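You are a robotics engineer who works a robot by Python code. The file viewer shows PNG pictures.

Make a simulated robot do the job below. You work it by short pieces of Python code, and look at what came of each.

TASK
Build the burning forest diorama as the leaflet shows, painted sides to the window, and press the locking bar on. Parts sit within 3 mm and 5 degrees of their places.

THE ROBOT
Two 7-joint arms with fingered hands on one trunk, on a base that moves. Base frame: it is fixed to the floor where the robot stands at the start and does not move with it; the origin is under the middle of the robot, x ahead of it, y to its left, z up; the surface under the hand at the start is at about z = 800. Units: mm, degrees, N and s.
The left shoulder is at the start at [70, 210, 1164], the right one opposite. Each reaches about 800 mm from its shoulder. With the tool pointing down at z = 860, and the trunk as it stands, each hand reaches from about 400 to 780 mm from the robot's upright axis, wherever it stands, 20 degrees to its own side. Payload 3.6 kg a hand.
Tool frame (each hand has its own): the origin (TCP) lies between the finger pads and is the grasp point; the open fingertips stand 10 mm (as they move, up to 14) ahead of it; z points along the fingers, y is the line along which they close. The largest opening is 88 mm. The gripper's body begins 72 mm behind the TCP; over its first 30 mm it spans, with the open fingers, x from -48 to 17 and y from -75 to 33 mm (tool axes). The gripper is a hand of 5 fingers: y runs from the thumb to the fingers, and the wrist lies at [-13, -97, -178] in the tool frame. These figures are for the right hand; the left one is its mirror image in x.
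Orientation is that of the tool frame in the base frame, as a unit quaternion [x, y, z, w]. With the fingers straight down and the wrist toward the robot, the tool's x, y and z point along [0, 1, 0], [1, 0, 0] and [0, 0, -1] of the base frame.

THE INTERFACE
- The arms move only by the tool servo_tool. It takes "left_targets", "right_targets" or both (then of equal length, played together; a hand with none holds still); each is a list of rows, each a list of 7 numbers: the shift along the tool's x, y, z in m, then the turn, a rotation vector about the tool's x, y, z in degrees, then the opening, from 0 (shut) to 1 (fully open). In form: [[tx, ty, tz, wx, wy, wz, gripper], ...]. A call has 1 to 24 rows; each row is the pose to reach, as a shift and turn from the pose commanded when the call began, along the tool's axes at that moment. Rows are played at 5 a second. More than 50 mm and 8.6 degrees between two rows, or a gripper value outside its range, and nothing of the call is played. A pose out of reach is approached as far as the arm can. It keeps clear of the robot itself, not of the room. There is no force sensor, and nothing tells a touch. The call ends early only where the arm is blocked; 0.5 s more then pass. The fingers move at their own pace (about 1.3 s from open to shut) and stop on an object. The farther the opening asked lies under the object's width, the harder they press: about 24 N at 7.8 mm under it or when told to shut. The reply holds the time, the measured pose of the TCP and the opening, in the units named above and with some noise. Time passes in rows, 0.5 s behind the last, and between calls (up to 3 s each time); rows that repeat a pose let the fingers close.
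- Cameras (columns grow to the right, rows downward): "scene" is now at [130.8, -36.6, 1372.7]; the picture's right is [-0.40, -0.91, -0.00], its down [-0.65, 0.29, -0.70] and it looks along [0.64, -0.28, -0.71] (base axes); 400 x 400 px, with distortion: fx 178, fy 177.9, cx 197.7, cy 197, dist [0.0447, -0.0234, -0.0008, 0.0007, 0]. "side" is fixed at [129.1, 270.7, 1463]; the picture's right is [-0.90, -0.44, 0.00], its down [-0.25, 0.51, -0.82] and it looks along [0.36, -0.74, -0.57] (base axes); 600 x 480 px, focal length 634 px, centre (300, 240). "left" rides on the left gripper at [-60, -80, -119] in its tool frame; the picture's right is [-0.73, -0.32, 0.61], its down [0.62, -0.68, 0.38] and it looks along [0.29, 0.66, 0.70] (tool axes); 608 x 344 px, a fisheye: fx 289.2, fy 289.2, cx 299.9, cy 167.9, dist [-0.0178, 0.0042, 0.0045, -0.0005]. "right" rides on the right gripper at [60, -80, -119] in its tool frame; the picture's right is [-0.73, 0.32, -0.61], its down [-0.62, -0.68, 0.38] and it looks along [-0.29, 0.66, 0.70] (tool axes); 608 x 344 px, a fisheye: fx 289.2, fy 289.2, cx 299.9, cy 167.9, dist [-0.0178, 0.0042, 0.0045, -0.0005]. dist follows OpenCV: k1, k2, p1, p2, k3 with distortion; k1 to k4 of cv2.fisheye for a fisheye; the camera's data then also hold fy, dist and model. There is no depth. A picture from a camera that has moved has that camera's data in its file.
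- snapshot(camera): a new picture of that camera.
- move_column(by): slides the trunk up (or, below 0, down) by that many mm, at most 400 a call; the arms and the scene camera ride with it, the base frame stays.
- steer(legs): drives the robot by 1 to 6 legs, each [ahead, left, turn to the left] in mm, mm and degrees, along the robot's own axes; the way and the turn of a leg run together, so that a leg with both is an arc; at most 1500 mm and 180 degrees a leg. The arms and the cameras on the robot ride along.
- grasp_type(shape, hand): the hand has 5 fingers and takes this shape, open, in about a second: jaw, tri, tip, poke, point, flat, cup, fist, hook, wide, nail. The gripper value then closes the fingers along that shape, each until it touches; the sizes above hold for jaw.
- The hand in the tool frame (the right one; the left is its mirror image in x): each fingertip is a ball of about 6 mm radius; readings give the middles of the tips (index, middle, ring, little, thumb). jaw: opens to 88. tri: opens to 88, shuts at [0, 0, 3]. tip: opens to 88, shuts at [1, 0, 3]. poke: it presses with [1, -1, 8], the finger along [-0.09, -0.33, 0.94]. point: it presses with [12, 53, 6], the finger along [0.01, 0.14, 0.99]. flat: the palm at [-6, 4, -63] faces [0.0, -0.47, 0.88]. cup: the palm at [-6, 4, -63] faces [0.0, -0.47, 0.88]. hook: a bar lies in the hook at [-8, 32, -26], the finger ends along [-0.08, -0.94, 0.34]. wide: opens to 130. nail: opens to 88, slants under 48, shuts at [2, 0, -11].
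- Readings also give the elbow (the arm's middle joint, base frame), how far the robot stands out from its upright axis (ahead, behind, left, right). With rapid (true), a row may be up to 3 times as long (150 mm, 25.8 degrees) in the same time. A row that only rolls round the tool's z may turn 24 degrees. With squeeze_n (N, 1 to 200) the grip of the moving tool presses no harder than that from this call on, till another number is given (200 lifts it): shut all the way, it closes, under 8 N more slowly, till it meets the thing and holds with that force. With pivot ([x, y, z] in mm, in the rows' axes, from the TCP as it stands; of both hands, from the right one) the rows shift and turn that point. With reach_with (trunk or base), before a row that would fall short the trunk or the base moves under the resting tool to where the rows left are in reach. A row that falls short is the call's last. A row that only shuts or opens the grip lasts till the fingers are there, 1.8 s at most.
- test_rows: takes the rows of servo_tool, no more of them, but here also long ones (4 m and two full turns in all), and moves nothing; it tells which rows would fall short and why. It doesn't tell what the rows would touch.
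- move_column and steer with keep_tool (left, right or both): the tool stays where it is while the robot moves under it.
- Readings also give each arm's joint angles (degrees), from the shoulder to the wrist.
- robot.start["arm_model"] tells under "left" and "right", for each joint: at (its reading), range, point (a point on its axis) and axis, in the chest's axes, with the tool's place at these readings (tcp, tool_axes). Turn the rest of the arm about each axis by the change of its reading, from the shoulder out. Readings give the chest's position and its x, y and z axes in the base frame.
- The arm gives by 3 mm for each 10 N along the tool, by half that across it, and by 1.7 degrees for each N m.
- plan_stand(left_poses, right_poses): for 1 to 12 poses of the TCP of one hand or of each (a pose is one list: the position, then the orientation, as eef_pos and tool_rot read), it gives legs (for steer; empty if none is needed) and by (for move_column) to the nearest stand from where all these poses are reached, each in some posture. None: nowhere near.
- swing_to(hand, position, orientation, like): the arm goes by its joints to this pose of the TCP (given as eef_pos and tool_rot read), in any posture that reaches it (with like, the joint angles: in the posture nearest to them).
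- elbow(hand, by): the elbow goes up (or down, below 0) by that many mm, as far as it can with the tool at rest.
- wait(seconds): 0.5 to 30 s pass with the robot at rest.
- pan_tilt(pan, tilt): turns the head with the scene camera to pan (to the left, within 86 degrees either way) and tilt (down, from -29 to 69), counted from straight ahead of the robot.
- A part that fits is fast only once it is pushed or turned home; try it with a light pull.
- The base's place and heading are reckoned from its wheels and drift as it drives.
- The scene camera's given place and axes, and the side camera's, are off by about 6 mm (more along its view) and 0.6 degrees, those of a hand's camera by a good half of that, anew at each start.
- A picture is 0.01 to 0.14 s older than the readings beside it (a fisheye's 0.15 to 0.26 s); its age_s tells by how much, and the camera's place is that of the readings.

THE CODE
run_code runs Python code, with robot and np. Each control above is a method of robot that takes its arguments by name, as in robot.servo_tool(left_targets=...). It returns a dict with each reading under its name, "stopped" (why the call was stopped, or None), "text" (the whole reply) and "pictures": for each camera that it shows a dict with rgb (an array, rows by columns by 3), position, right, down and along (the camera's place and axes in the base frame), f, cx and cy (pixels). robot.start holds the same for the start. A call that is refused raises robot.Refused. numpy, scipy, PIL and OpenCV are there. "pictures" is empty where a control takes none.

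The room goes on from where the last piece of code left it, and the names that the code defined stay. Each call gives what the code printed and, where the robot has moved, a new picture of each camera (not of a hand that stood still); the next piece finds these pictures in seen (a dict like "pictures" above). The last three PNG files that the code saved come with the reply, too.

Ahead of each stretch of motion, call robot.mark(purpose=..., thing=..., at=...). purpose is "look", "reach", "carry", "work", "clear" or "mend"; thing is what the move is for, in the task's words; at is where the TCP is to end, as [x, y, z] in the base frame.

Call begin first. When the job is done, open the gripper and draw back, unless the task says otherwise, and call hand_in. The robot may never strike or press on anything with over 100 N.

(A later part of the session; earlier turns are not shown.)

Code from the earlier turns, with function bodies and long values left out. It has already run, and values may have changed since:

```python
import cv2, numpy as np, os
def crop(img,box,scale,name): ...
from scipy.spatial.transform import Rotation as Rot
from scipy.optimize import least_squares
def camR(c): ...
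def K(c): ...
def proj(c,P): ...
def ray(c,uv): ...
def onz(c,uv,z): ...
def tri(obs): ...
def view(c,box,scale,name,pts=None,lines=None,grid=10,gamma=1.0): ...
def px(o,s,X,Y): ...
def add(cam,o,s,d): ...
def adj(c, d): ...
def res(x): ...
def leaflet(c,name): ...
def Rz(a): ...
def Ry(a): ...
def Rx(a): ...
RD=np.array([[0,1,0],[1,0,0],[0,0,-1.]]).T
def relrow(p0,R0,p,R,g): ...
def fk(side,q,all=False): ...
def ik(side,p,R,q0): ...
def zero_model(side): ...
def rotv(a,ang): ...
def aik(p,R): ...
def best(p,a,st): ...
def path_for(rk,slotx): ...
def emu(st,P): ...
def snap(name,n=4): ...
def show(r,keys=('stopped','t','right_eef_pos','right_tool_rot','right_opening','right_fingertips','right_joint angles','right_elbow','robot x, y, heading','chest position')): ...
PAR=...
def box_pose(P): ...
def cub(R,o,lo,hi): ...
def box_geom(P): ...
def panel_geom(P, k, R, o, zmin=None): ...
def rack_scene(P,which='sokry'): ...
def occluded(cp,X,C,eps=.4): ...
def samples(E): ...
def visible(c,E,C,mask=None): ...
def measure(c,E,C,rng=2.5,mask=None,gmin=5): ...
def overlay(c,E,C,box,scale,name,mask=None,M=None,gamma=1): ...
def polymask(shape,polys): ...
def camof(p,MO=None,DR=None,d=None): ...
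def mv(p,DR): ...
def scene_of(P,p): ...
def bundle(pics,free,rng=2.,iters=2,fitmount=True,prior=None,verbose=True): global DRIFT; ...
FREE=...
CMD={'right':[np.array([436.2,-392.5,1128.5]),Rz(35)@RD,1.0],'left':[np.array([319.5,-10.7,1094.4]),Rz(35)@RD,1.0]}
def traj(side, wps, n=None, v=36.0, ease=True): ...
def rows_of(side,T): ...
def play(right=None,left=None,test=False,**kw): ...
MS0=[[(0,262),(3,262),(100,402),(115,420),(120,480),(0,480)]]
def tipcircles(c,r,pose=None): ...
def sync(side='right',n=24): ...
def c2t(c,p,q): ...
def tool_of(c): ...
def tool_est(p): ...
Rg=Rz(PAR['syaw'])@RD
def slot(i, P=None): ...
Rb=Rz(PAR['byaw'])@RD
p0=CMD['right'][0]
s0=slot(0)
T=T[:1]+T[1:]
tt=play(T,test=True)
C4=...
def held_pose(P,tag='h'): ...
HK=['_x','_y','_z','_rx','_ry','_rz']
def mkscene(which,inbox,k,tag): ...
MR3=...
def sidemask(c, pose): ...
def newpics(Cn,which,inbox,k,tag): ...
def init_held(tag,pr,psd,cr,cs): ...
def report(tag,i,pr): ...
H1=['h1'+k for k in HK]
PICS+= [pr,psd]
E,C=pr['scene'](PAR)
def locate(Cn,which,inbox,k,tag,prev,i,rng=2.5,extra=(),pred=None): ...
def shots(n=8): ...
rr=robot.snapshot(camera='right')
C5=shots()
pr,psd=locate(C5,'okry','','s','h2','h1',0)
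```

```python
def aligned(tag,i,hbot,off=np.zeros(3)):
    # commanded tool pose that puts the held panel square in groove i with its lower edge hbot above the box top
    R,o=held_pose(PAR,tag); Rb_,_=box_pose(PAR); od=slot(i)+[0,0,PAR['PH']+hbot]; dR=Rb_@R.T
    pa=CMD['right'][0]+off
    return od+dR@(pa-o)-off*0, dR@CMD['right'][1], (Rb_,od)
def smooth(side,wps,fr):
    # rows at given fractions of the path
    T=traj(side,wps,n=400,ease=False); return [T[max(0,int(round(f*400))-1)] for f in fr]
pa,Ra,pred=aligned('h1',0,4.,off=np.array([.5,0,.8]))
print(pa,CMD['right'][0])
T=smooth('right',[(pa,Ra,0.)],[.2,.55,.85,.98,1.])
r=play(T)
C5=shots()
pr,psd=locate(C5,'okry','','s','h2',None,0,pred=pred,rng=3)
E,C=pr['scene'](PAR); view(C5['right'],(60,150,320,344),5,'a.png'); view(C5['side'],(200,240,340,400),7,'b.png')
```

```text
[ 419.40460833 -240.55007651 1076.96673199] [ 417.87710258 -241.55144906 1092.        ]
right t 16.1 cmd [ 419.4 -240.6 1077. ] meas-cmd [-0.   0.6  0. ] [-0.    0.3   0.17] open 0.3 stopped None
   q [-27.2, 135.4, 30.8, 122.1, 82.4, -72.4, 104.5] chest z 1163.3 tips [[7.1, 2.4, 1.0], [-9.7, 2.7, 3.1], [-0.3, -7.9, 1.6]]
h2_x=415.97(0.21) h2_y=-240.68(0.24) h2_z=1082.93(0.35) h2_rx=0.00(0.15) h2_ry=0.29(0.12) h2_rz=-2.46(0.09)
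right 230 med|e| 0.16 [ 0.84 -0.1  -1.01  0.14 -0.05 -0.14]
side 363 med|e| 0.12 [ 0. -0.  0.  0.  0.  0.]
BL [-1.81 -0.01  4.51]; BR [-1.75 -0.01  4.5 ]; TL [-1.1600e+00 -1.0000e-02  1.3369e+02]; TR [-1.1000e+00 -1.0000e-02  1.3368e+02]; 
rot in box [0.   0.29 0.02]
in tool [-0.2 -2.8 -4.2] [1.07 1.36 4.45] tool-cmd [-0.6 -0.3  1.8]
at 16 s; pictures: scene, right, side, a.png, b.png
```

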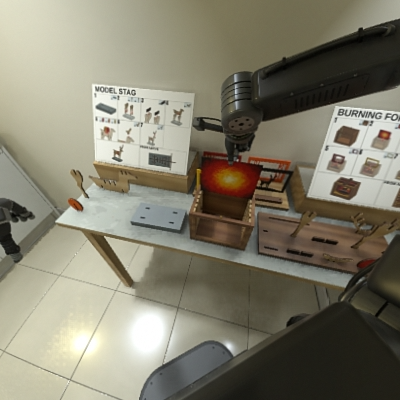

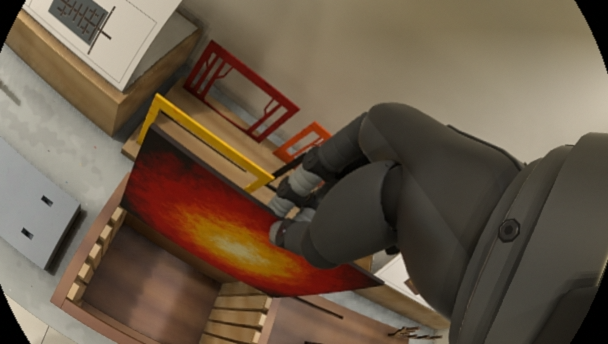

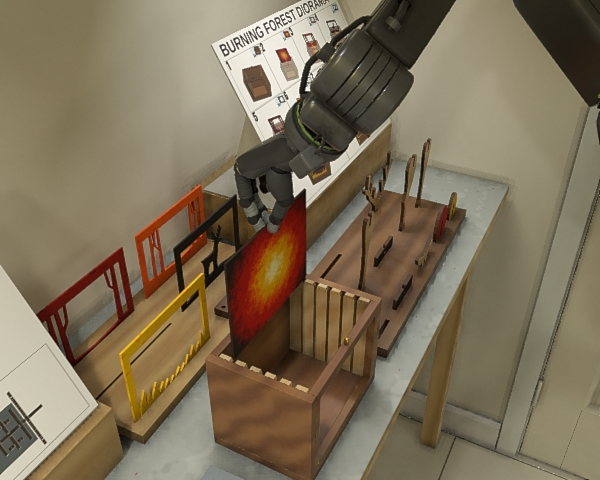

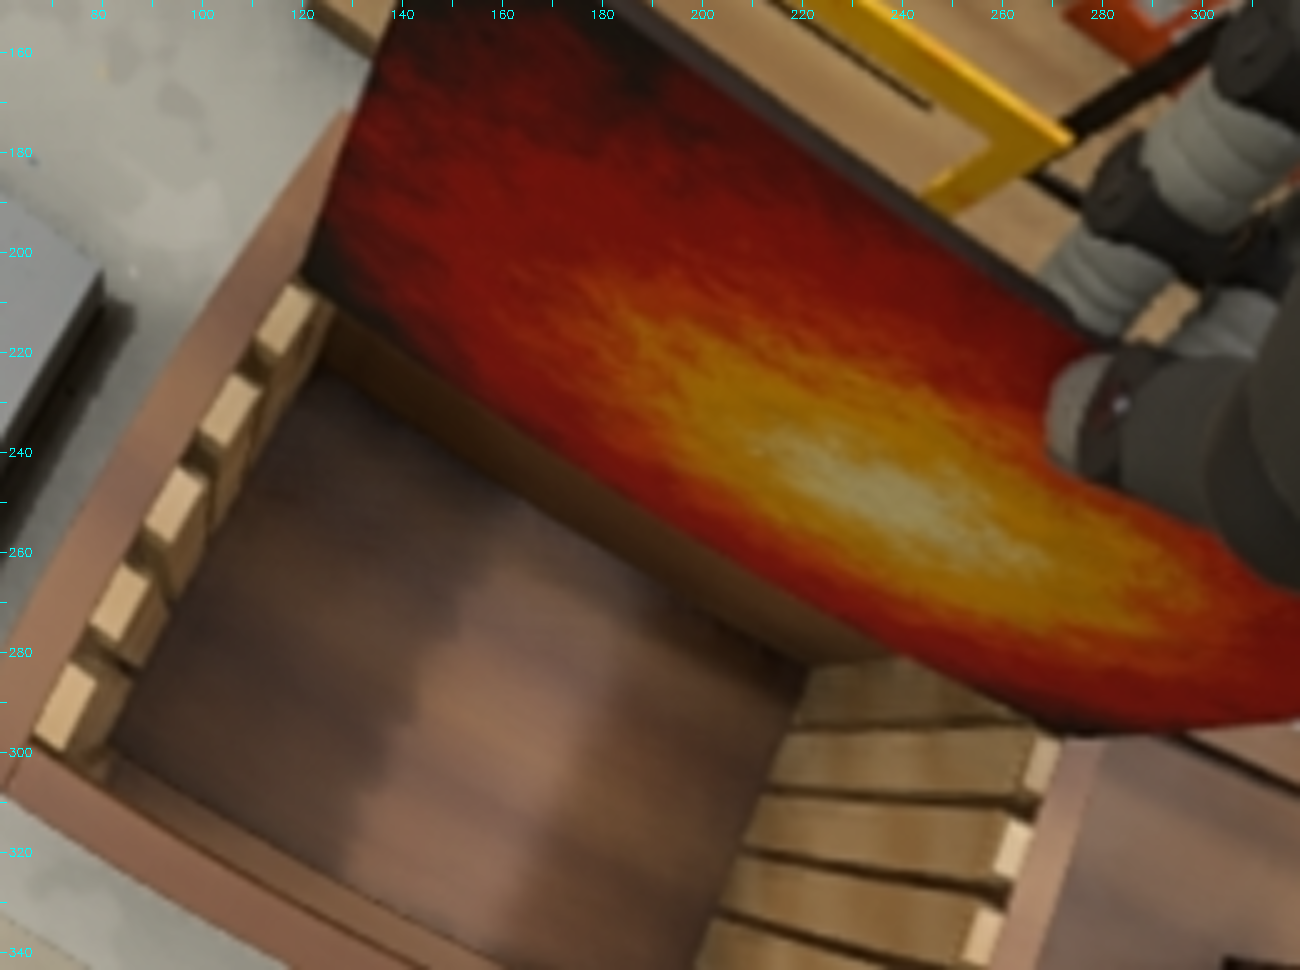

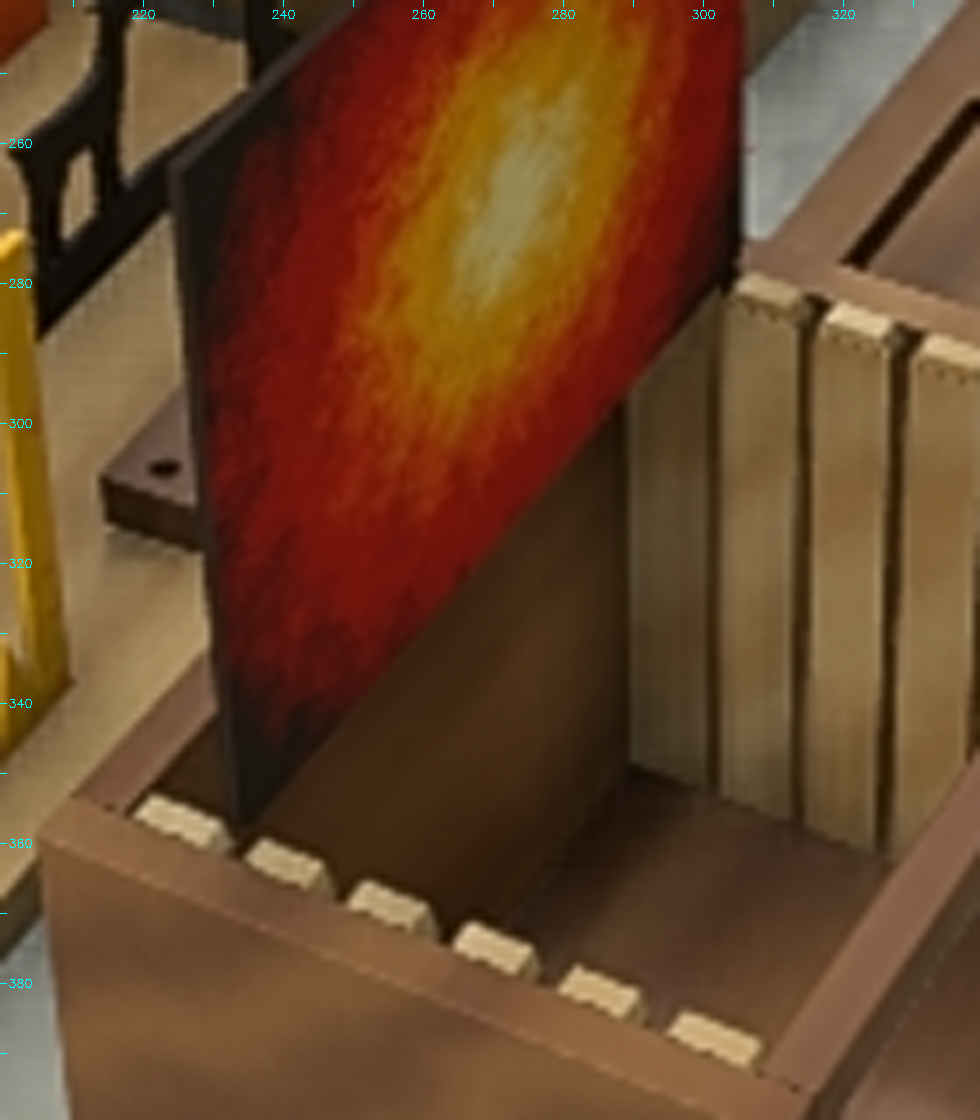

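```python
pa,Ra,pred=aligned('h2',0,-10.)
up=lambda p,dz:np.array(p)+[0,0,dz]
T=[(up(pa,13.5),Ra,0.),(up(pa,11.5),Ra,0.),(up(pa,8.5),Ra,0.),(up(pa,4.5),Ra,0.),(up(pa,1),Ra,0.),(pa,Ra,0.)]
r=play(T)
C6=shots()
pr,psd=locate(C6,'okry','','s','h3',None,0,pred=pred,rng=3)
view(C6['right'],(60,100,400,344),4,'a.png'); view(C6['side'],(200,180,340,400),5,'b.png')
```

```text
right t 17.6 cmd [ 420.6 -240.6 1062.5] meas-cmd [-1.8  2.7  3.9] [ 0.14 -0.07  0.03] open 0.3 stopped None
   q [-28.7, 135.7, 30.2, 122.9, 79.9, -71.3, 107.0] chest z 1164.6 tips [[7.3, 2.1, 3.1], [-9.8, 2.9, 1.9], [0.5, -7.9, 1.7]]
h3_x=415.97(0.22) h3_y=-236.35(0.26) h3_z=1072.20(0.34) h3_rx=-4.67(0.16) h3_ry=-1.09(0.12) h3_rz=-5.63(0.10)
right 227 med|e| 0.16 [ 0.45 -0.97 -0.21 -0.04 -0.    0.  ]
side 359 med|e| 0.16 [-0.  0. -0. -0. -0.  0.]
BL [  5.31  -6.73 -12.64]; BR [-4.19 -5.91  1.08]; TL [  3.43   3.9  116.09]; TR [ -6.06   4.73 129.81]; 
rot in box [-4.7  -0.97 -3.19]
in tool [ 1.3 -2.8 -5.1] [-3.8   0.58  1.52] tool-cmd [-1.8  2.6  4.7]
at 18 s; pictures: scene, right, side, a.png, b.png
```

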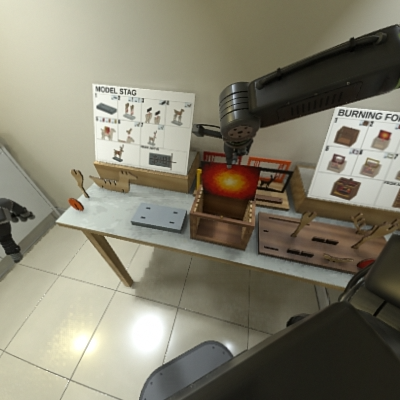

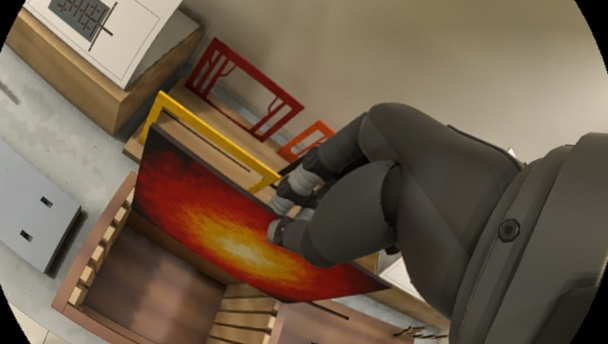

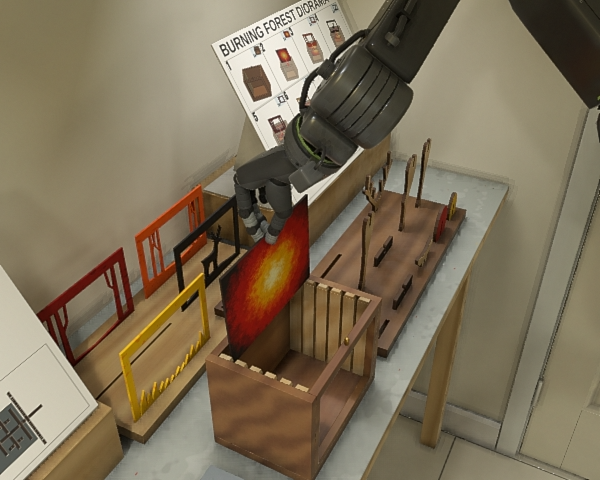

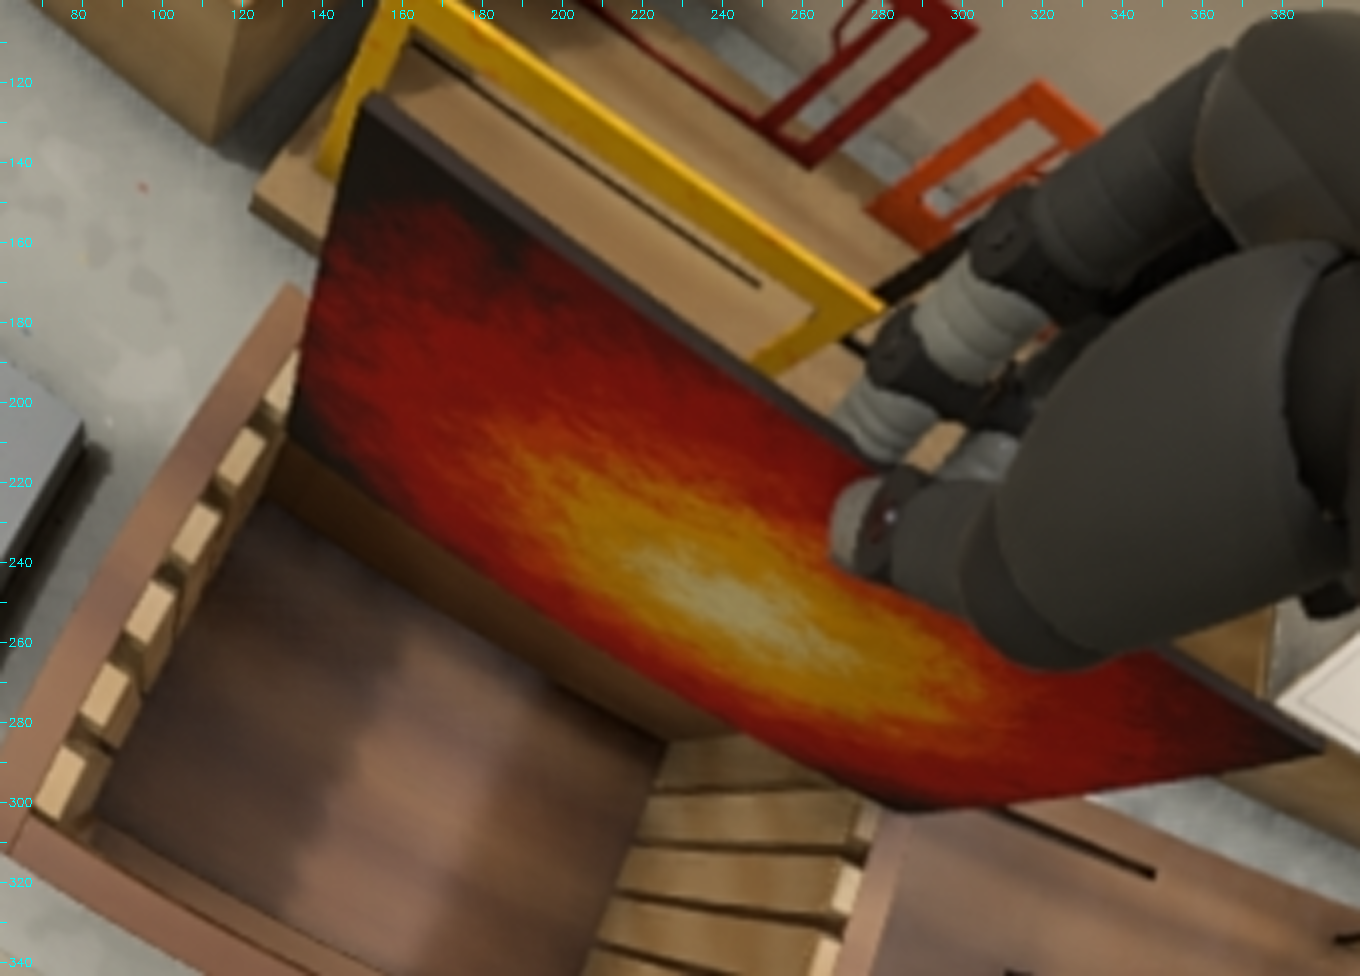

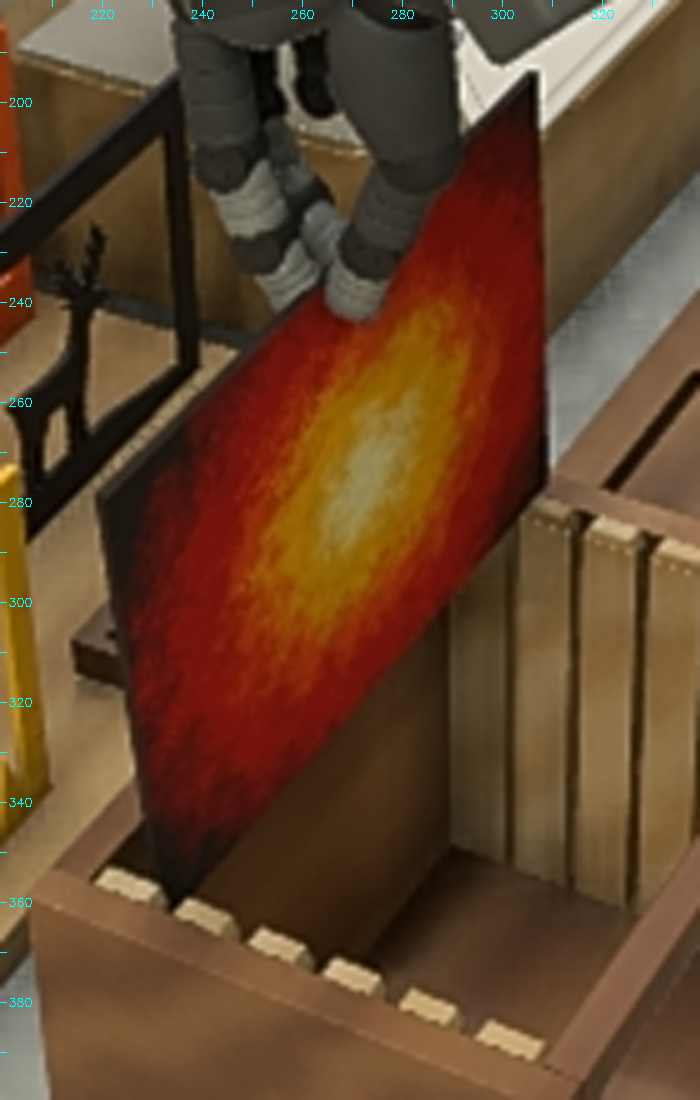

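```python
BOX0={k:PAR[k] for k in('bx','by','bz','byaw')}; print(BOX0)
pr,psd=locate(C6,'okry','','s','h3','h3',0,rng=3,extra=['bx','by','byaw'])
pr,psd=locate(C6,'okry','','s','h3','h3',0,rng=2,extra=['bx','by','byaw'])
E,C=pr['scene'](PAR); overlay(camof(pr),E,C,(40,150,320,344),5,'a.png',pr['mask']); overlay(camof(psd),E,C,(195,250,395,480),5,'b.png',psd['mask'])
d=np.abs(C6['side']['rgb'].astype(int)-C5['side']['rgb'].astype(int)); view(np.clip(d*4,0,255).astype(np.uint8),(100,170,400,480),3,'c.png')
```

```text
{'bx': np.float64(379.25229597051464), 'by': np.float64(-239.07265055752404), 'bz': np.float64(949.249514018564), 'byaw': np.float64(-2.4843710121757234)}
h3_x=416.04(0.23) h3_y=-236.47(0.27) h3_z=1072.10(0.35) h3_rx=-4.68(0.16) h3_ry=-1.09(0.12) h3_rz=-5.64(0.10) bx=379.26(0.08) by=-239.27(0.11) byaw=-2.49(0.05)
right 227 med|e| 0.17 [ 0.58 -0.86 -0.13 -0.03 -0.01 -0.01]
side 359 med|e| 0.13 [ 0.  0. -0. -0.  0. -0.]
BL [  5.37  -6.67 -12.75]; BR [-4.13 -5.84  0.99]; TL [  3.49   3.98 115.98]; TR [ -6.     4.81 129.72]; 
rot in box [-4.71 -0.96 -3.19]
in tool [ 1.3 -2.8 -5. ] [-3.81  0.58  1.49] tool-cmd [-1.8  2.4  4.7]
h3_x=416.04(0.23) h3_y=-236.47(0.27) h3_z=1072.10(0.35) h3_rx=-4.68(0.16) h3_ry=-1.09(0.12) h3_rz=-5.64(0.10) bx=379.26(0.08) by=-239.27(0.11) byaw=-2.49(0.05)
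right 227 med|e| 0.17 [ 0.58 -0.86 -0.13 -0.03 -0.01 -0.01]
side 359 med|e| 0.13 [ 0.  0. -0. -0.  0. -0.]
BL [  5.37  -6.67 -12.75]; BR [-4.13 -5.84  0.99]; TL [  3.49   3.98 115.98]; TR [ -6.     4.81 129.72]; 
rot in box [-4.71 -0.96 -3.19]
in tool [ 1.3 -2.8 -5. ] [-3.81  0.58  1.49] tool-cmd [-1.8  2.4  4.7]
at 18 s; pictures: a.png, b.png, c.png
```

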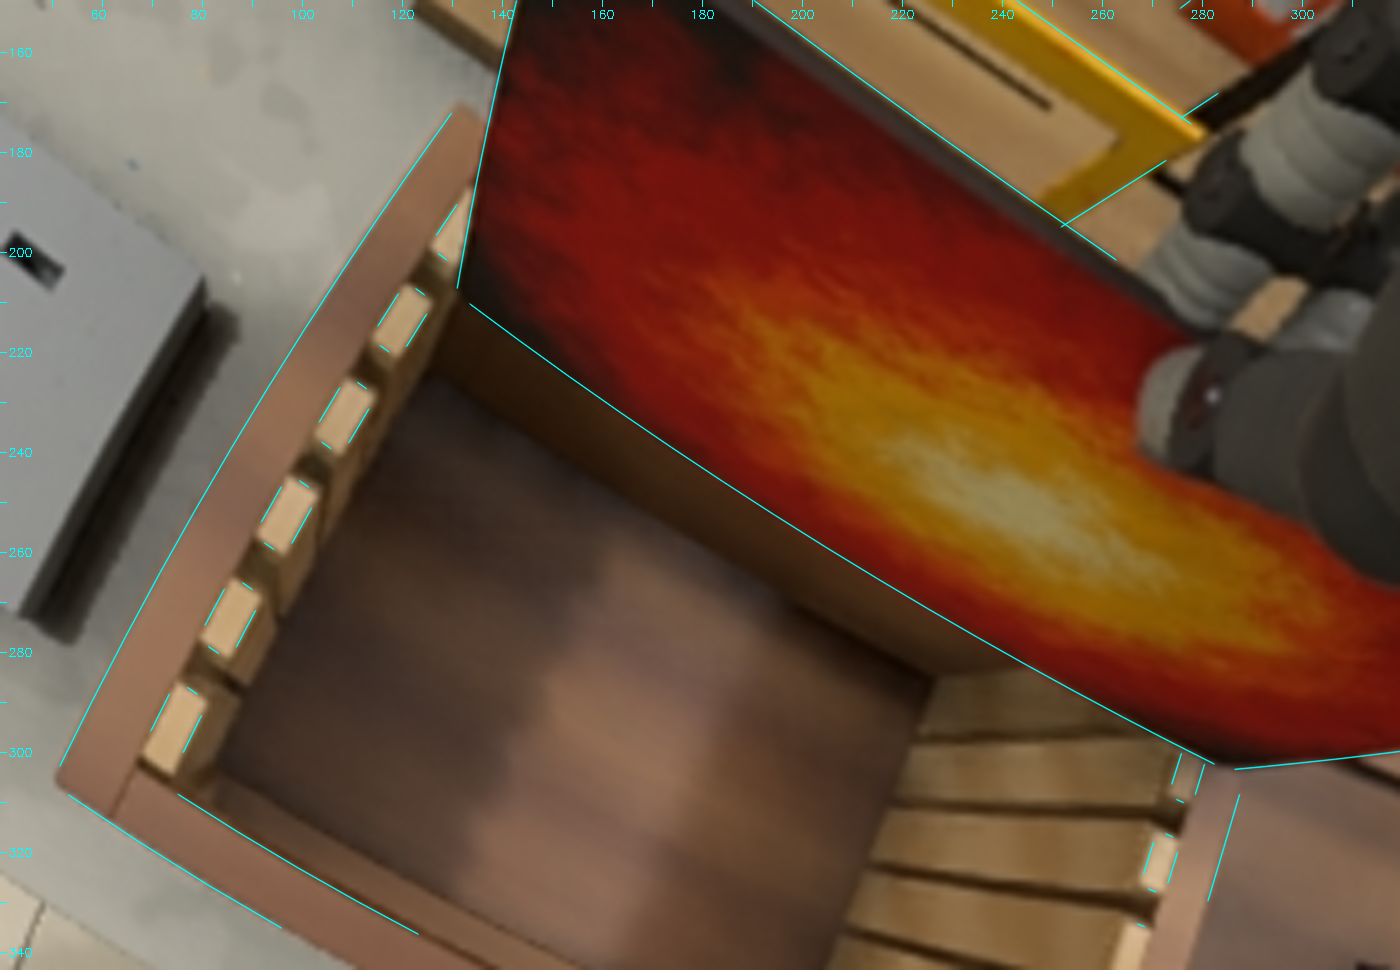

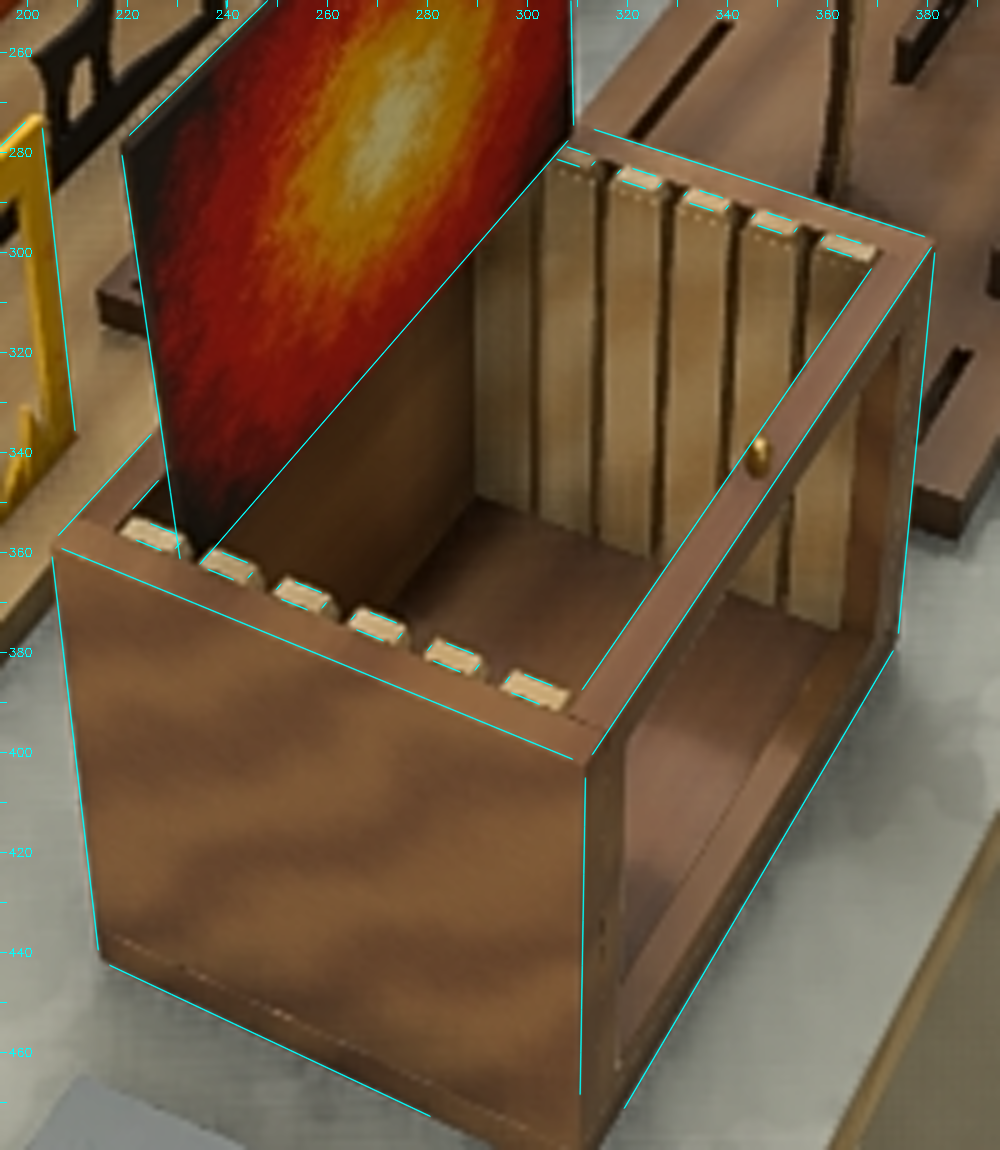

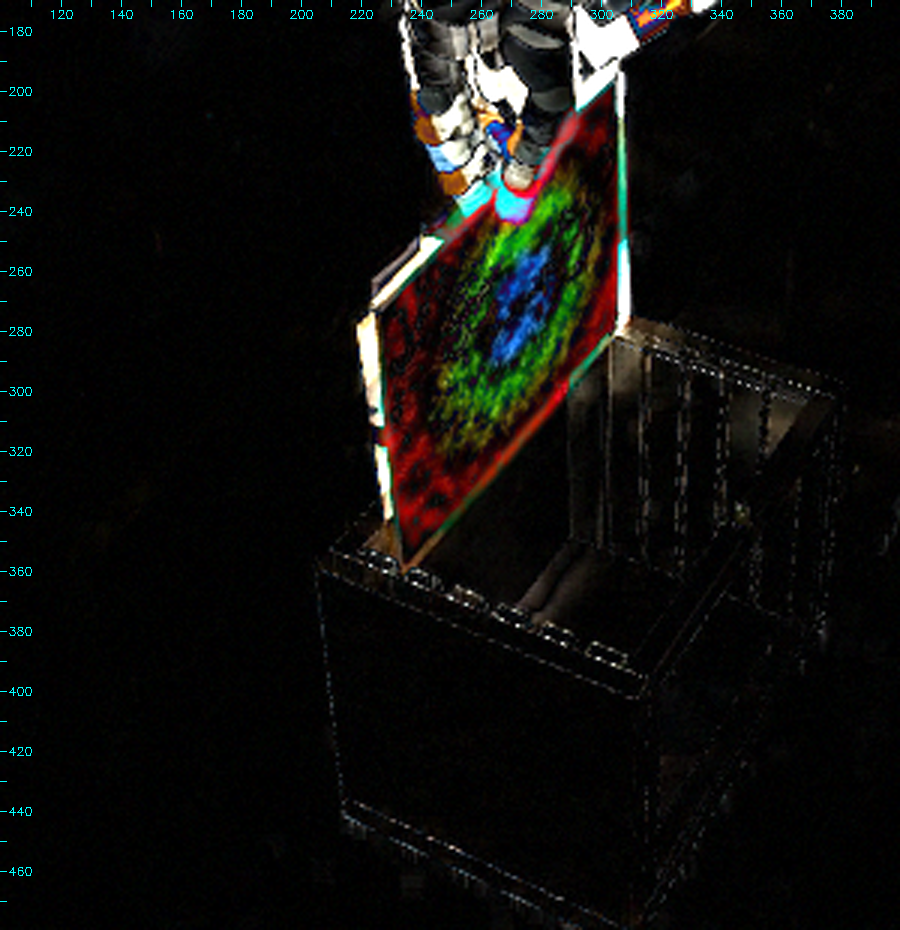

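```python
pr6,ps6=pr,psd
BOX1={k:PAR[k] for k in BOX0}
PAR.update(BOX0)
for PHv in (129.2,130,131,132):
    PAR['PH']=PHv; print('--- PH',PHv)
    PAR.update(BOX0); a_,b_=newpics(C5,'okry','','s','h2'); F=['h2'+q for q in HK]+['W']
    bundle([a_,b_],F,1.5,2,fitmount=False,verbose=False); report('h2',0,a_); print('W',PAR['W'])
    PAR.update(BOX1); a_,b_=newpics(C6,'okry','','s','h3'); F=['h3'+q for q in HK]+['W']
    bundle([a_,b_],F,1.5,2,fitmount=False,verbose=False); report('h3',0,a_); print('W',PAR['W'])
view(C5['right'],(100,170,160,240),16,'a.png',gamma=.7); view(C5['right'],(240,270,300,330),16,'b.png',gamma=.7)
```

```text
--- PH 129.2
BL [-1.81  0.02  4.53]; BR [-1.78  0.02  4.55]; TL [-1.1800e+00  4.0000e-02  1.3373e+02]; TR [-1.1500e+00  4.0000e-02  1.3375e+02]; 
rot in box [-0.01  0.28  0.01]
in tool [-0.2 -2.8 -4.3] [1.06 1.35 4.44] tool-cmd [-1.7 -0.3 16.3]
W 168.45590347850904
BL [  5.37  -6.62 -12.71]; BR [-4.16 -5.79  1.03]; TL [  3.46   4.04 116.03]; TR [ -6.07   4.87 129.77]; 
rot in box [-4.71 -0.98 -3.21]
in tool [ 1.3 -2.8 -5.1] [-3.81  0.57  1.48] tool-cmd [-1.8  2.4  4.7]
W 168.42937810665737
--- PH 130
BL [-1.62 -0.01  3.95]; BR [-1.6  -0.01  4.04]; TL [-1.2900e+00  6.0000e-02  1.3395e+02]; TR [-1.2700e+00  6.0000e-02  1.3404e+02]; 
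rot in box [-0.03  0.14  0.01]
in tool [-0.2 -3.  -4.5] [1.05 1.22 4.44] tool-cmd [-1.7 -0.3 16.3]
W 168.45705720494405
BL [  5.54  -6.73 -13.29]; BR [-3.98 -5.89  0.54]; TL [  3.33   4.08 116.25]; TR [ -6.18   4.92 130.07]; 
rot in box [-4.74 -1.11 -3.2 ]
in tool [ 1.4 -2.9 -5.4] [-3.84  0.44  1.49] tool-cmd [-1.8  2.4  4.7]
W 168.43380393292554
--- PH 131
BL [-1.38 -0.05  3.19]; BR [-1.39 -0.05  3.34]; TL [-1.4100e+00  7.0000e-02  1.3419e+02]; TR [-1.4200e+00  7.0000e-02  1.3434e+02]; 
rot in box [-0.05 -0.01 -0.  ]
in tool [-0.2 -3.1 -4.8] [1.04 1.05 4.43] tool-cmd [-1.7 -0.3 16.3]
W 168.45924656677795
BL [  5.76  -6.88 -14.01]; BR [-3.75 -6.02 -0.03]; TL [  3.17   4.16 116.49]; TR [ -6.34   5.02 130.48]; 
rot in box [-4.8  -1.27 -3.19]
in tool [ 1.4 -3.1 -5.7] [-3.88  0.27  1.49] tool-cmd [-1.8  2.4  4.7]
W 168.43157322166348
--- PH 132
BL [-1.15 -0.08  2.37]; BR [-1.15 -0.08  2.6 ]; TL [-1.5500e+00  1.0000e-01  1.3437e+02]; TR [-1.550e+00  1.000e-01  1.346e+02]; 
rot in box [-0.08 -0.17 -0.  ]
in tool [-0.2 -3.2 -5. ] [1.02 0.89 4.43] tool-cmd [-1.7 -0.3 16.3]
W 168.4656193444857
BL [  6.    -7.02 -14.78]; BR [-3.56 -6.15 -0.62]; TL [  3.02   4.26 116.7 ]; TR [ -6.53   5.13 130.86]; 
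rot in box [-4.87 -1.43 -3.2 ]
in tool [ 1.5 -3.3 -5.9] [-3.94  0.11  1.49] tool-cmd [-1.8  2.4  4.7]
W 168.4195290052619
at 18 s; pictures: a.png, b.png
```

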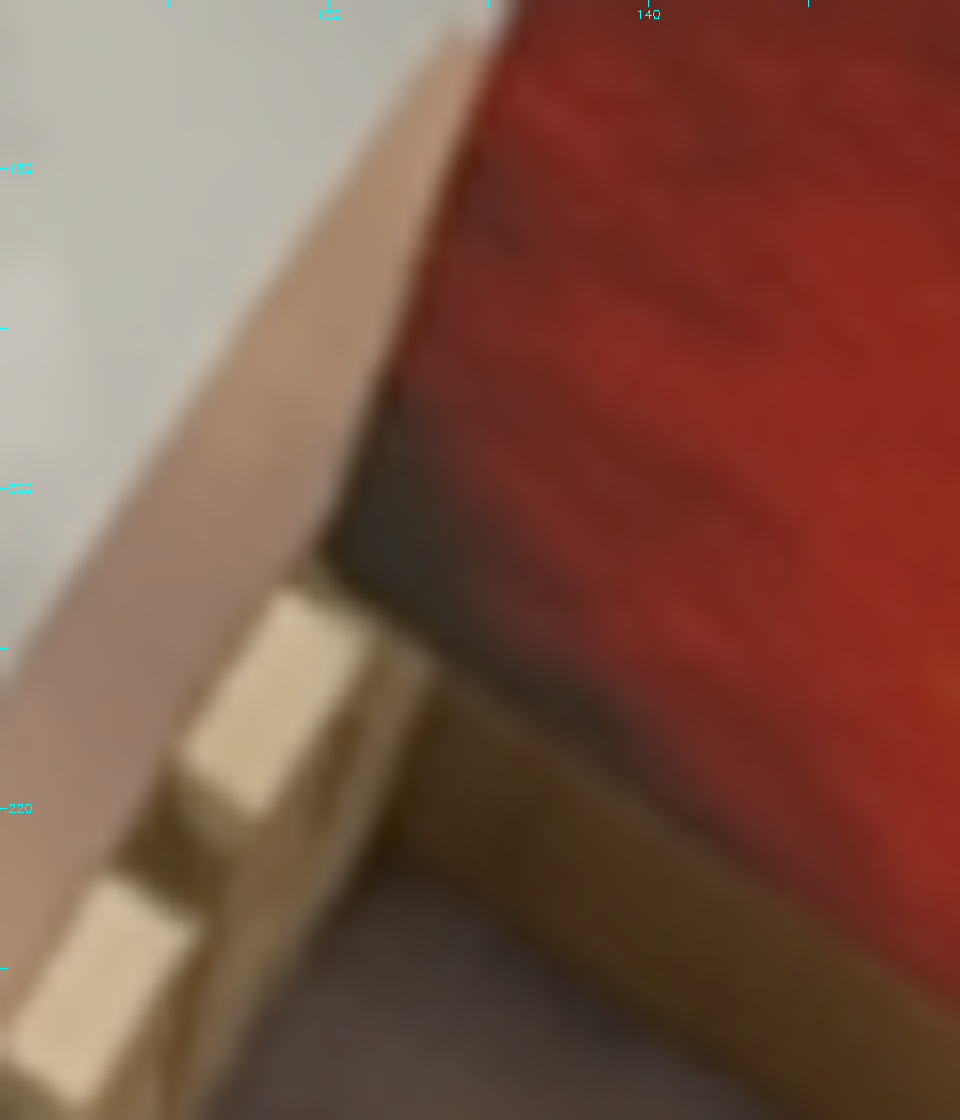

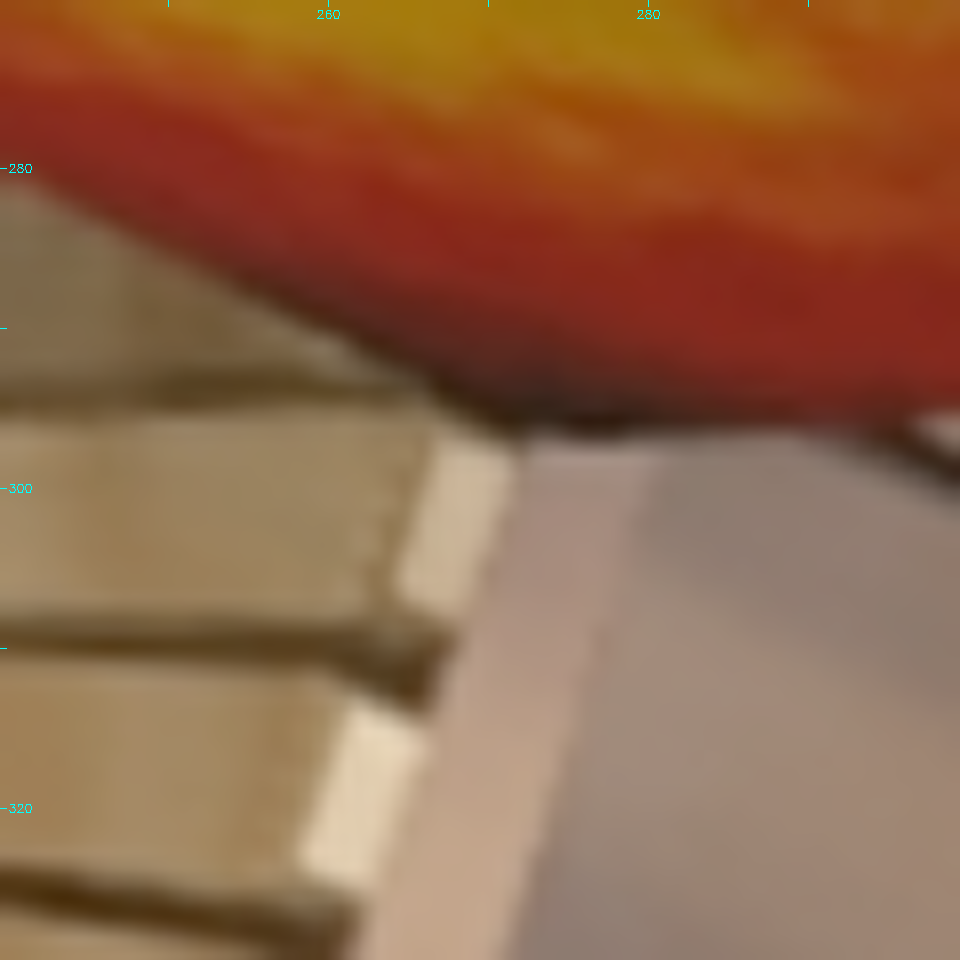

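```python
PAR['PH']=131.; PAR['W']=168.5; PAR.update(BOX1)
robot.mark(purpose='mend',thing='fire backdrop panel',at=[420,-240,1086])
p0,R0,_=CMD['right']
T=smooth('right',[(p0+[0,0,24],R0,0.)],[.15,.45,.8,.97,1.])
r=play(T)
C7=shots()
R3,o3=held_pose(PAR,'h3')
pred=(Rz(-4.)@Ry(-.5)@Rx(-3.5),o3+[1,-2.5,20])
pr,psd=locate(C7,'okry','','s','h4',None,0,pred=pred,rng=6)
pr,psd=locate(C7,'okry','','s','h4','h4',0,rng=3)
E,C=pr['scene'](PAR); overlay(camof(pr),E,C,(40,100,400,344),4,'a.png',pr['mask']); overlay(camof(psd),E,C,(180,130,400,420),4,'b.png',psd['mask'])
```

```text
right t 19.1 cmd [ 420.6 -240.6 1086.5] meas-cmd [-1.6  2.4 -0.7] [-0.01  0.1   0.03] open 0.2 stopped None
   q [-26.3, 135.7, 31.1, 121.5, 83.2, -72.8, 103.6] chest z 1163.3 tips [[7.3, 2.1, 3.1], [-10.1, 3.3, 3.1], [0.5, -7.9, 1.7]]
h4_x=416.87(0.23) h4_y=-238.94(0.27) h4_z=1091.96(0.35) h4_rx=-1.67(0.16) h4_ry=-0.69(0.12) h4_rz=-6.21(0.10)
right 233 med|e| 0.17 [-0.12 -0.55 -0.23 -0.05 -0.08 -0.01]
side 366 med|e| 0.15 [ 0.  0. -0. -0.  0. -0.]
BL [ 6.51 -2.17  9.32]; BR [-4.49 -1.74 14.23]; TL [  5.17   1.75 140.25]; TR [ -5.82   2.18 145.16]; 
rot in box [-1.69 -0.64 -3.73]
in tool [ 0.7 -3.1 -5.3] [-0.73  0.77  1.  ] tool-cmd [-0.6  0.5  0.3]
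h4_x=416.87(0.23) h4_y=-238.94(0.27) h4_z=1091.96(0.35) h4_rx=-1.67(0.16) h4_ry=-0.69(0.12) h4_rz=-6.21(0.10)
right 233 med|e| 0.17 [-0.12 -0.55 -0.23 -0.05 -0.08 -0.01]
side 366 med|e| 0.15 [ 0.  0. -0. -0.  0. -0.]
BL [ 6.51 -2.17  9.32]; BR [-4.49 -1.74 14.23]; TL [  5.17   1.75 140.25]; TR [ -5.82   2.18 145.16]; 
rot in box [-1.69 -0.64 -3.73]
in tool [ 0.7 -3.1 -5.3] [-0.73  0.77  1.  ] tool-cmd [-0.6  0.5  0.3]
at 19 s; pictures: scene, right, side, a.png, b.png
```

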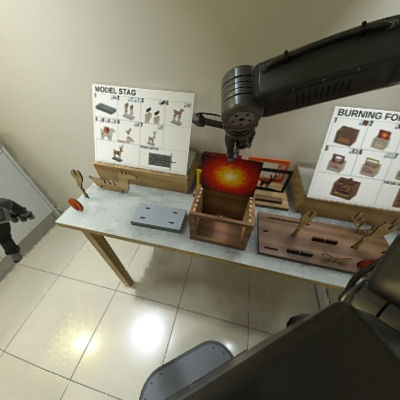

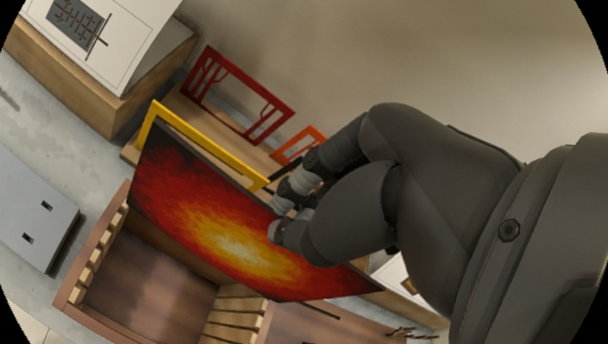

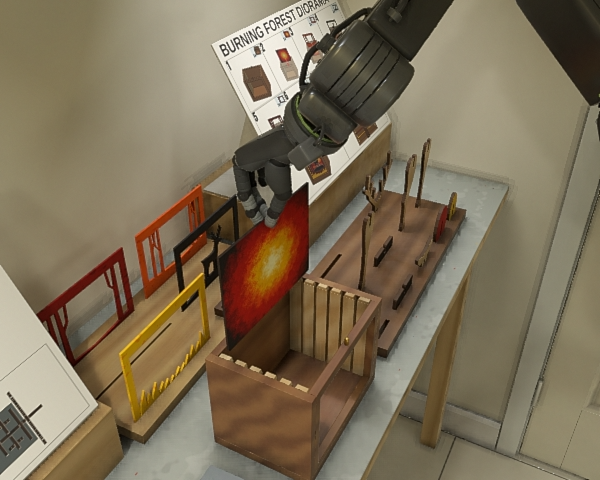

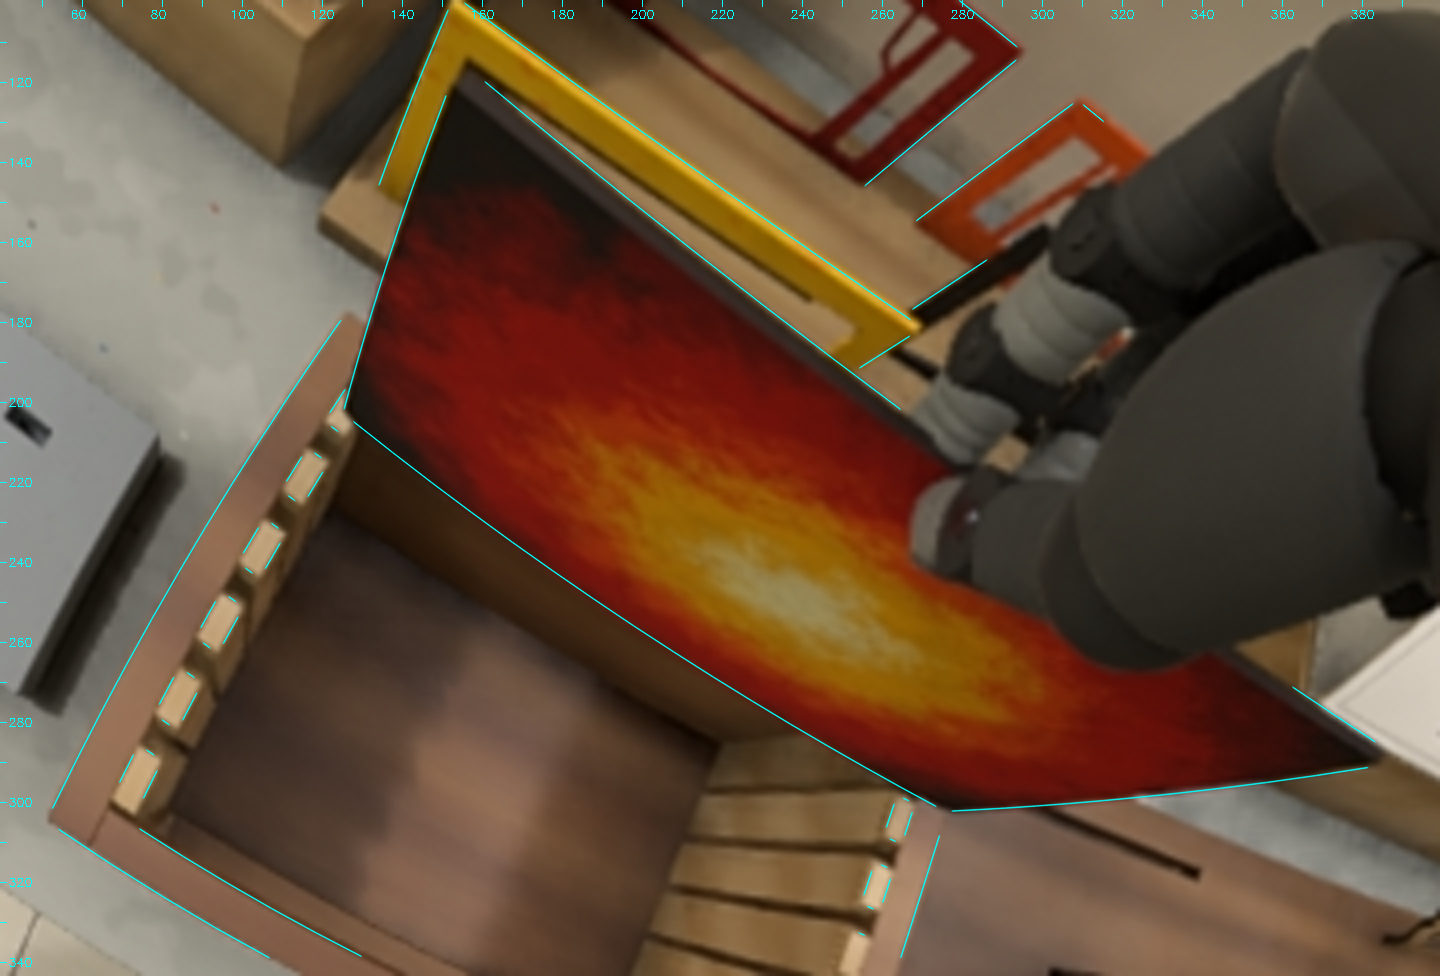

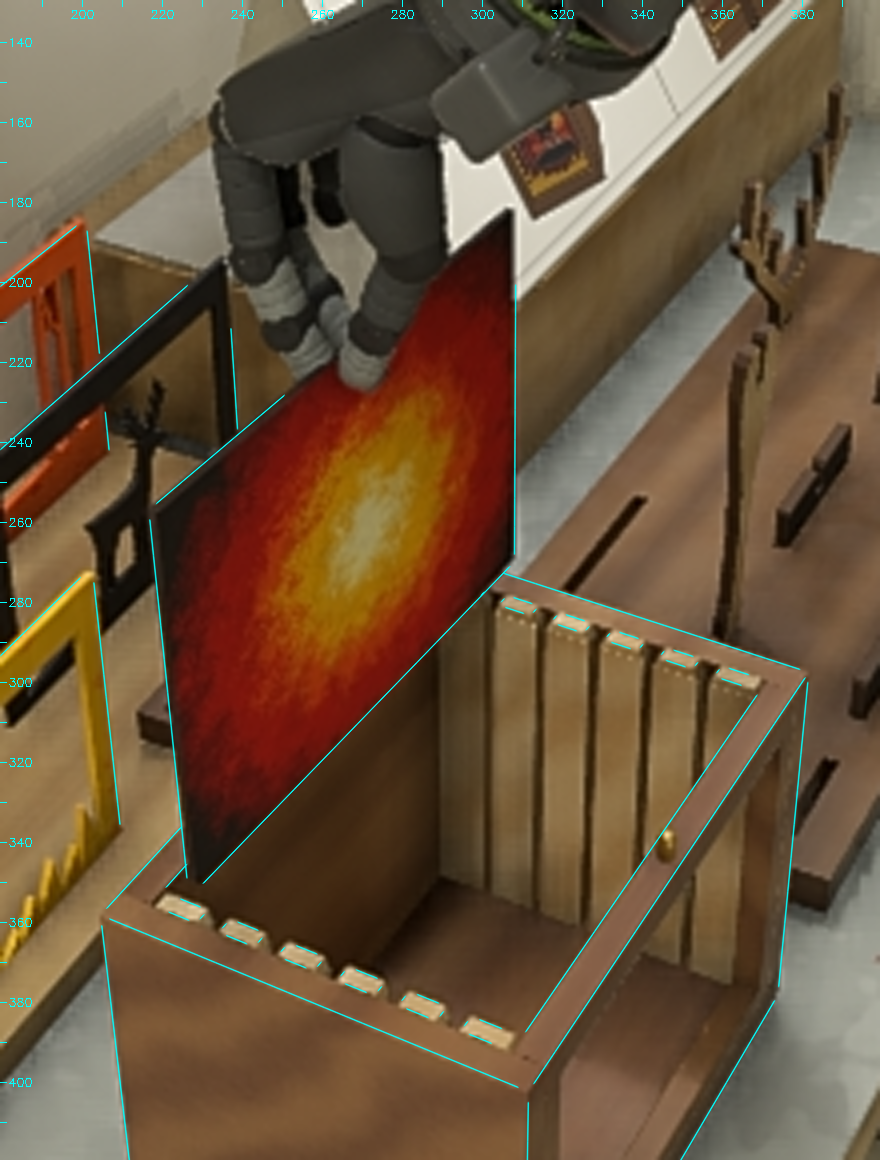

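```python
def panel_at(i,bl,phi):
    # panel pose (origin: middle of top edge) whose lower left corner sits at bl in the groove frame, rolled by phi
    Rb_,_=box_pose(PAR); W=PAR['W']/2; R=Rb_@Rx(phi); c=slot(i)+Rb_@(np.array(bl,float)+[0,W,0])
    return R,c-R@np.array([0,W,-PAR['PH']])
def tool_for(tag,base,pose,g=0.):
    R,o=held_pose(PAR,tag); dR=pose[0]@R.T
    return (pose[1]+dR@(base[0]-o),dR@base[1],g)
base=(CMD['right'][0].copy(),CMD['right'][1].copy())
pred=panel_at(0,[0,-1.5,2.5],-2.5)
T=smooth('right',[tool_for('h4',base,pred)],[.3,.7,.95,1.])
r=play(T)
C8=shots()
pr,psd=locate(C8,'okry','','s','h5',None,0,pred=pred,rng=3)
```

```text
right t 20.3 cmd [ 421.  -238.1 1080.8] meas-cmd [0.5 1.6 1. ] [-0.14  0.    0.11] open 0.0 stopped None
   q [-26.9, 135.0, 30.9, 121.6, 82.2, -71.0, 100.3] chest z 1163.3 tips [[7.3, 2.1, 3.1], [-10.1, 3.3, 3.1], [-0.9, -7.9, 2.1]]
h5_x=417.74(0.22) h5_y=-237.48(0.26) h5_z=1086.17(0.35) h5_rx=-2.16(0.16) h5_ry=-0.24(0.11) h5_rz=-2.26(0.09)
right 220 med|e| 0.16 [-0.24 -0.42  0.34 -0.28  0.23  0.29]
side 364 med|e| 0.13 [ 0.  0. -0. -0.  0. -0.]
BL [ 0.73 -1.53  2.84]; BR [ 1.37 -1.41  9.19]; TL [  0.16   3.4  133.74]; TR [  0.8    3.53 140.09]; 
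rot in box [-2.16 -0.24  0.22]
in tool [ 0.3 -3.  -4.9] [-0.4   0.76  1.62] tool-cmd [-0.3 -0.1  0.5]
at 20 s; pictures: scene, right, side
```

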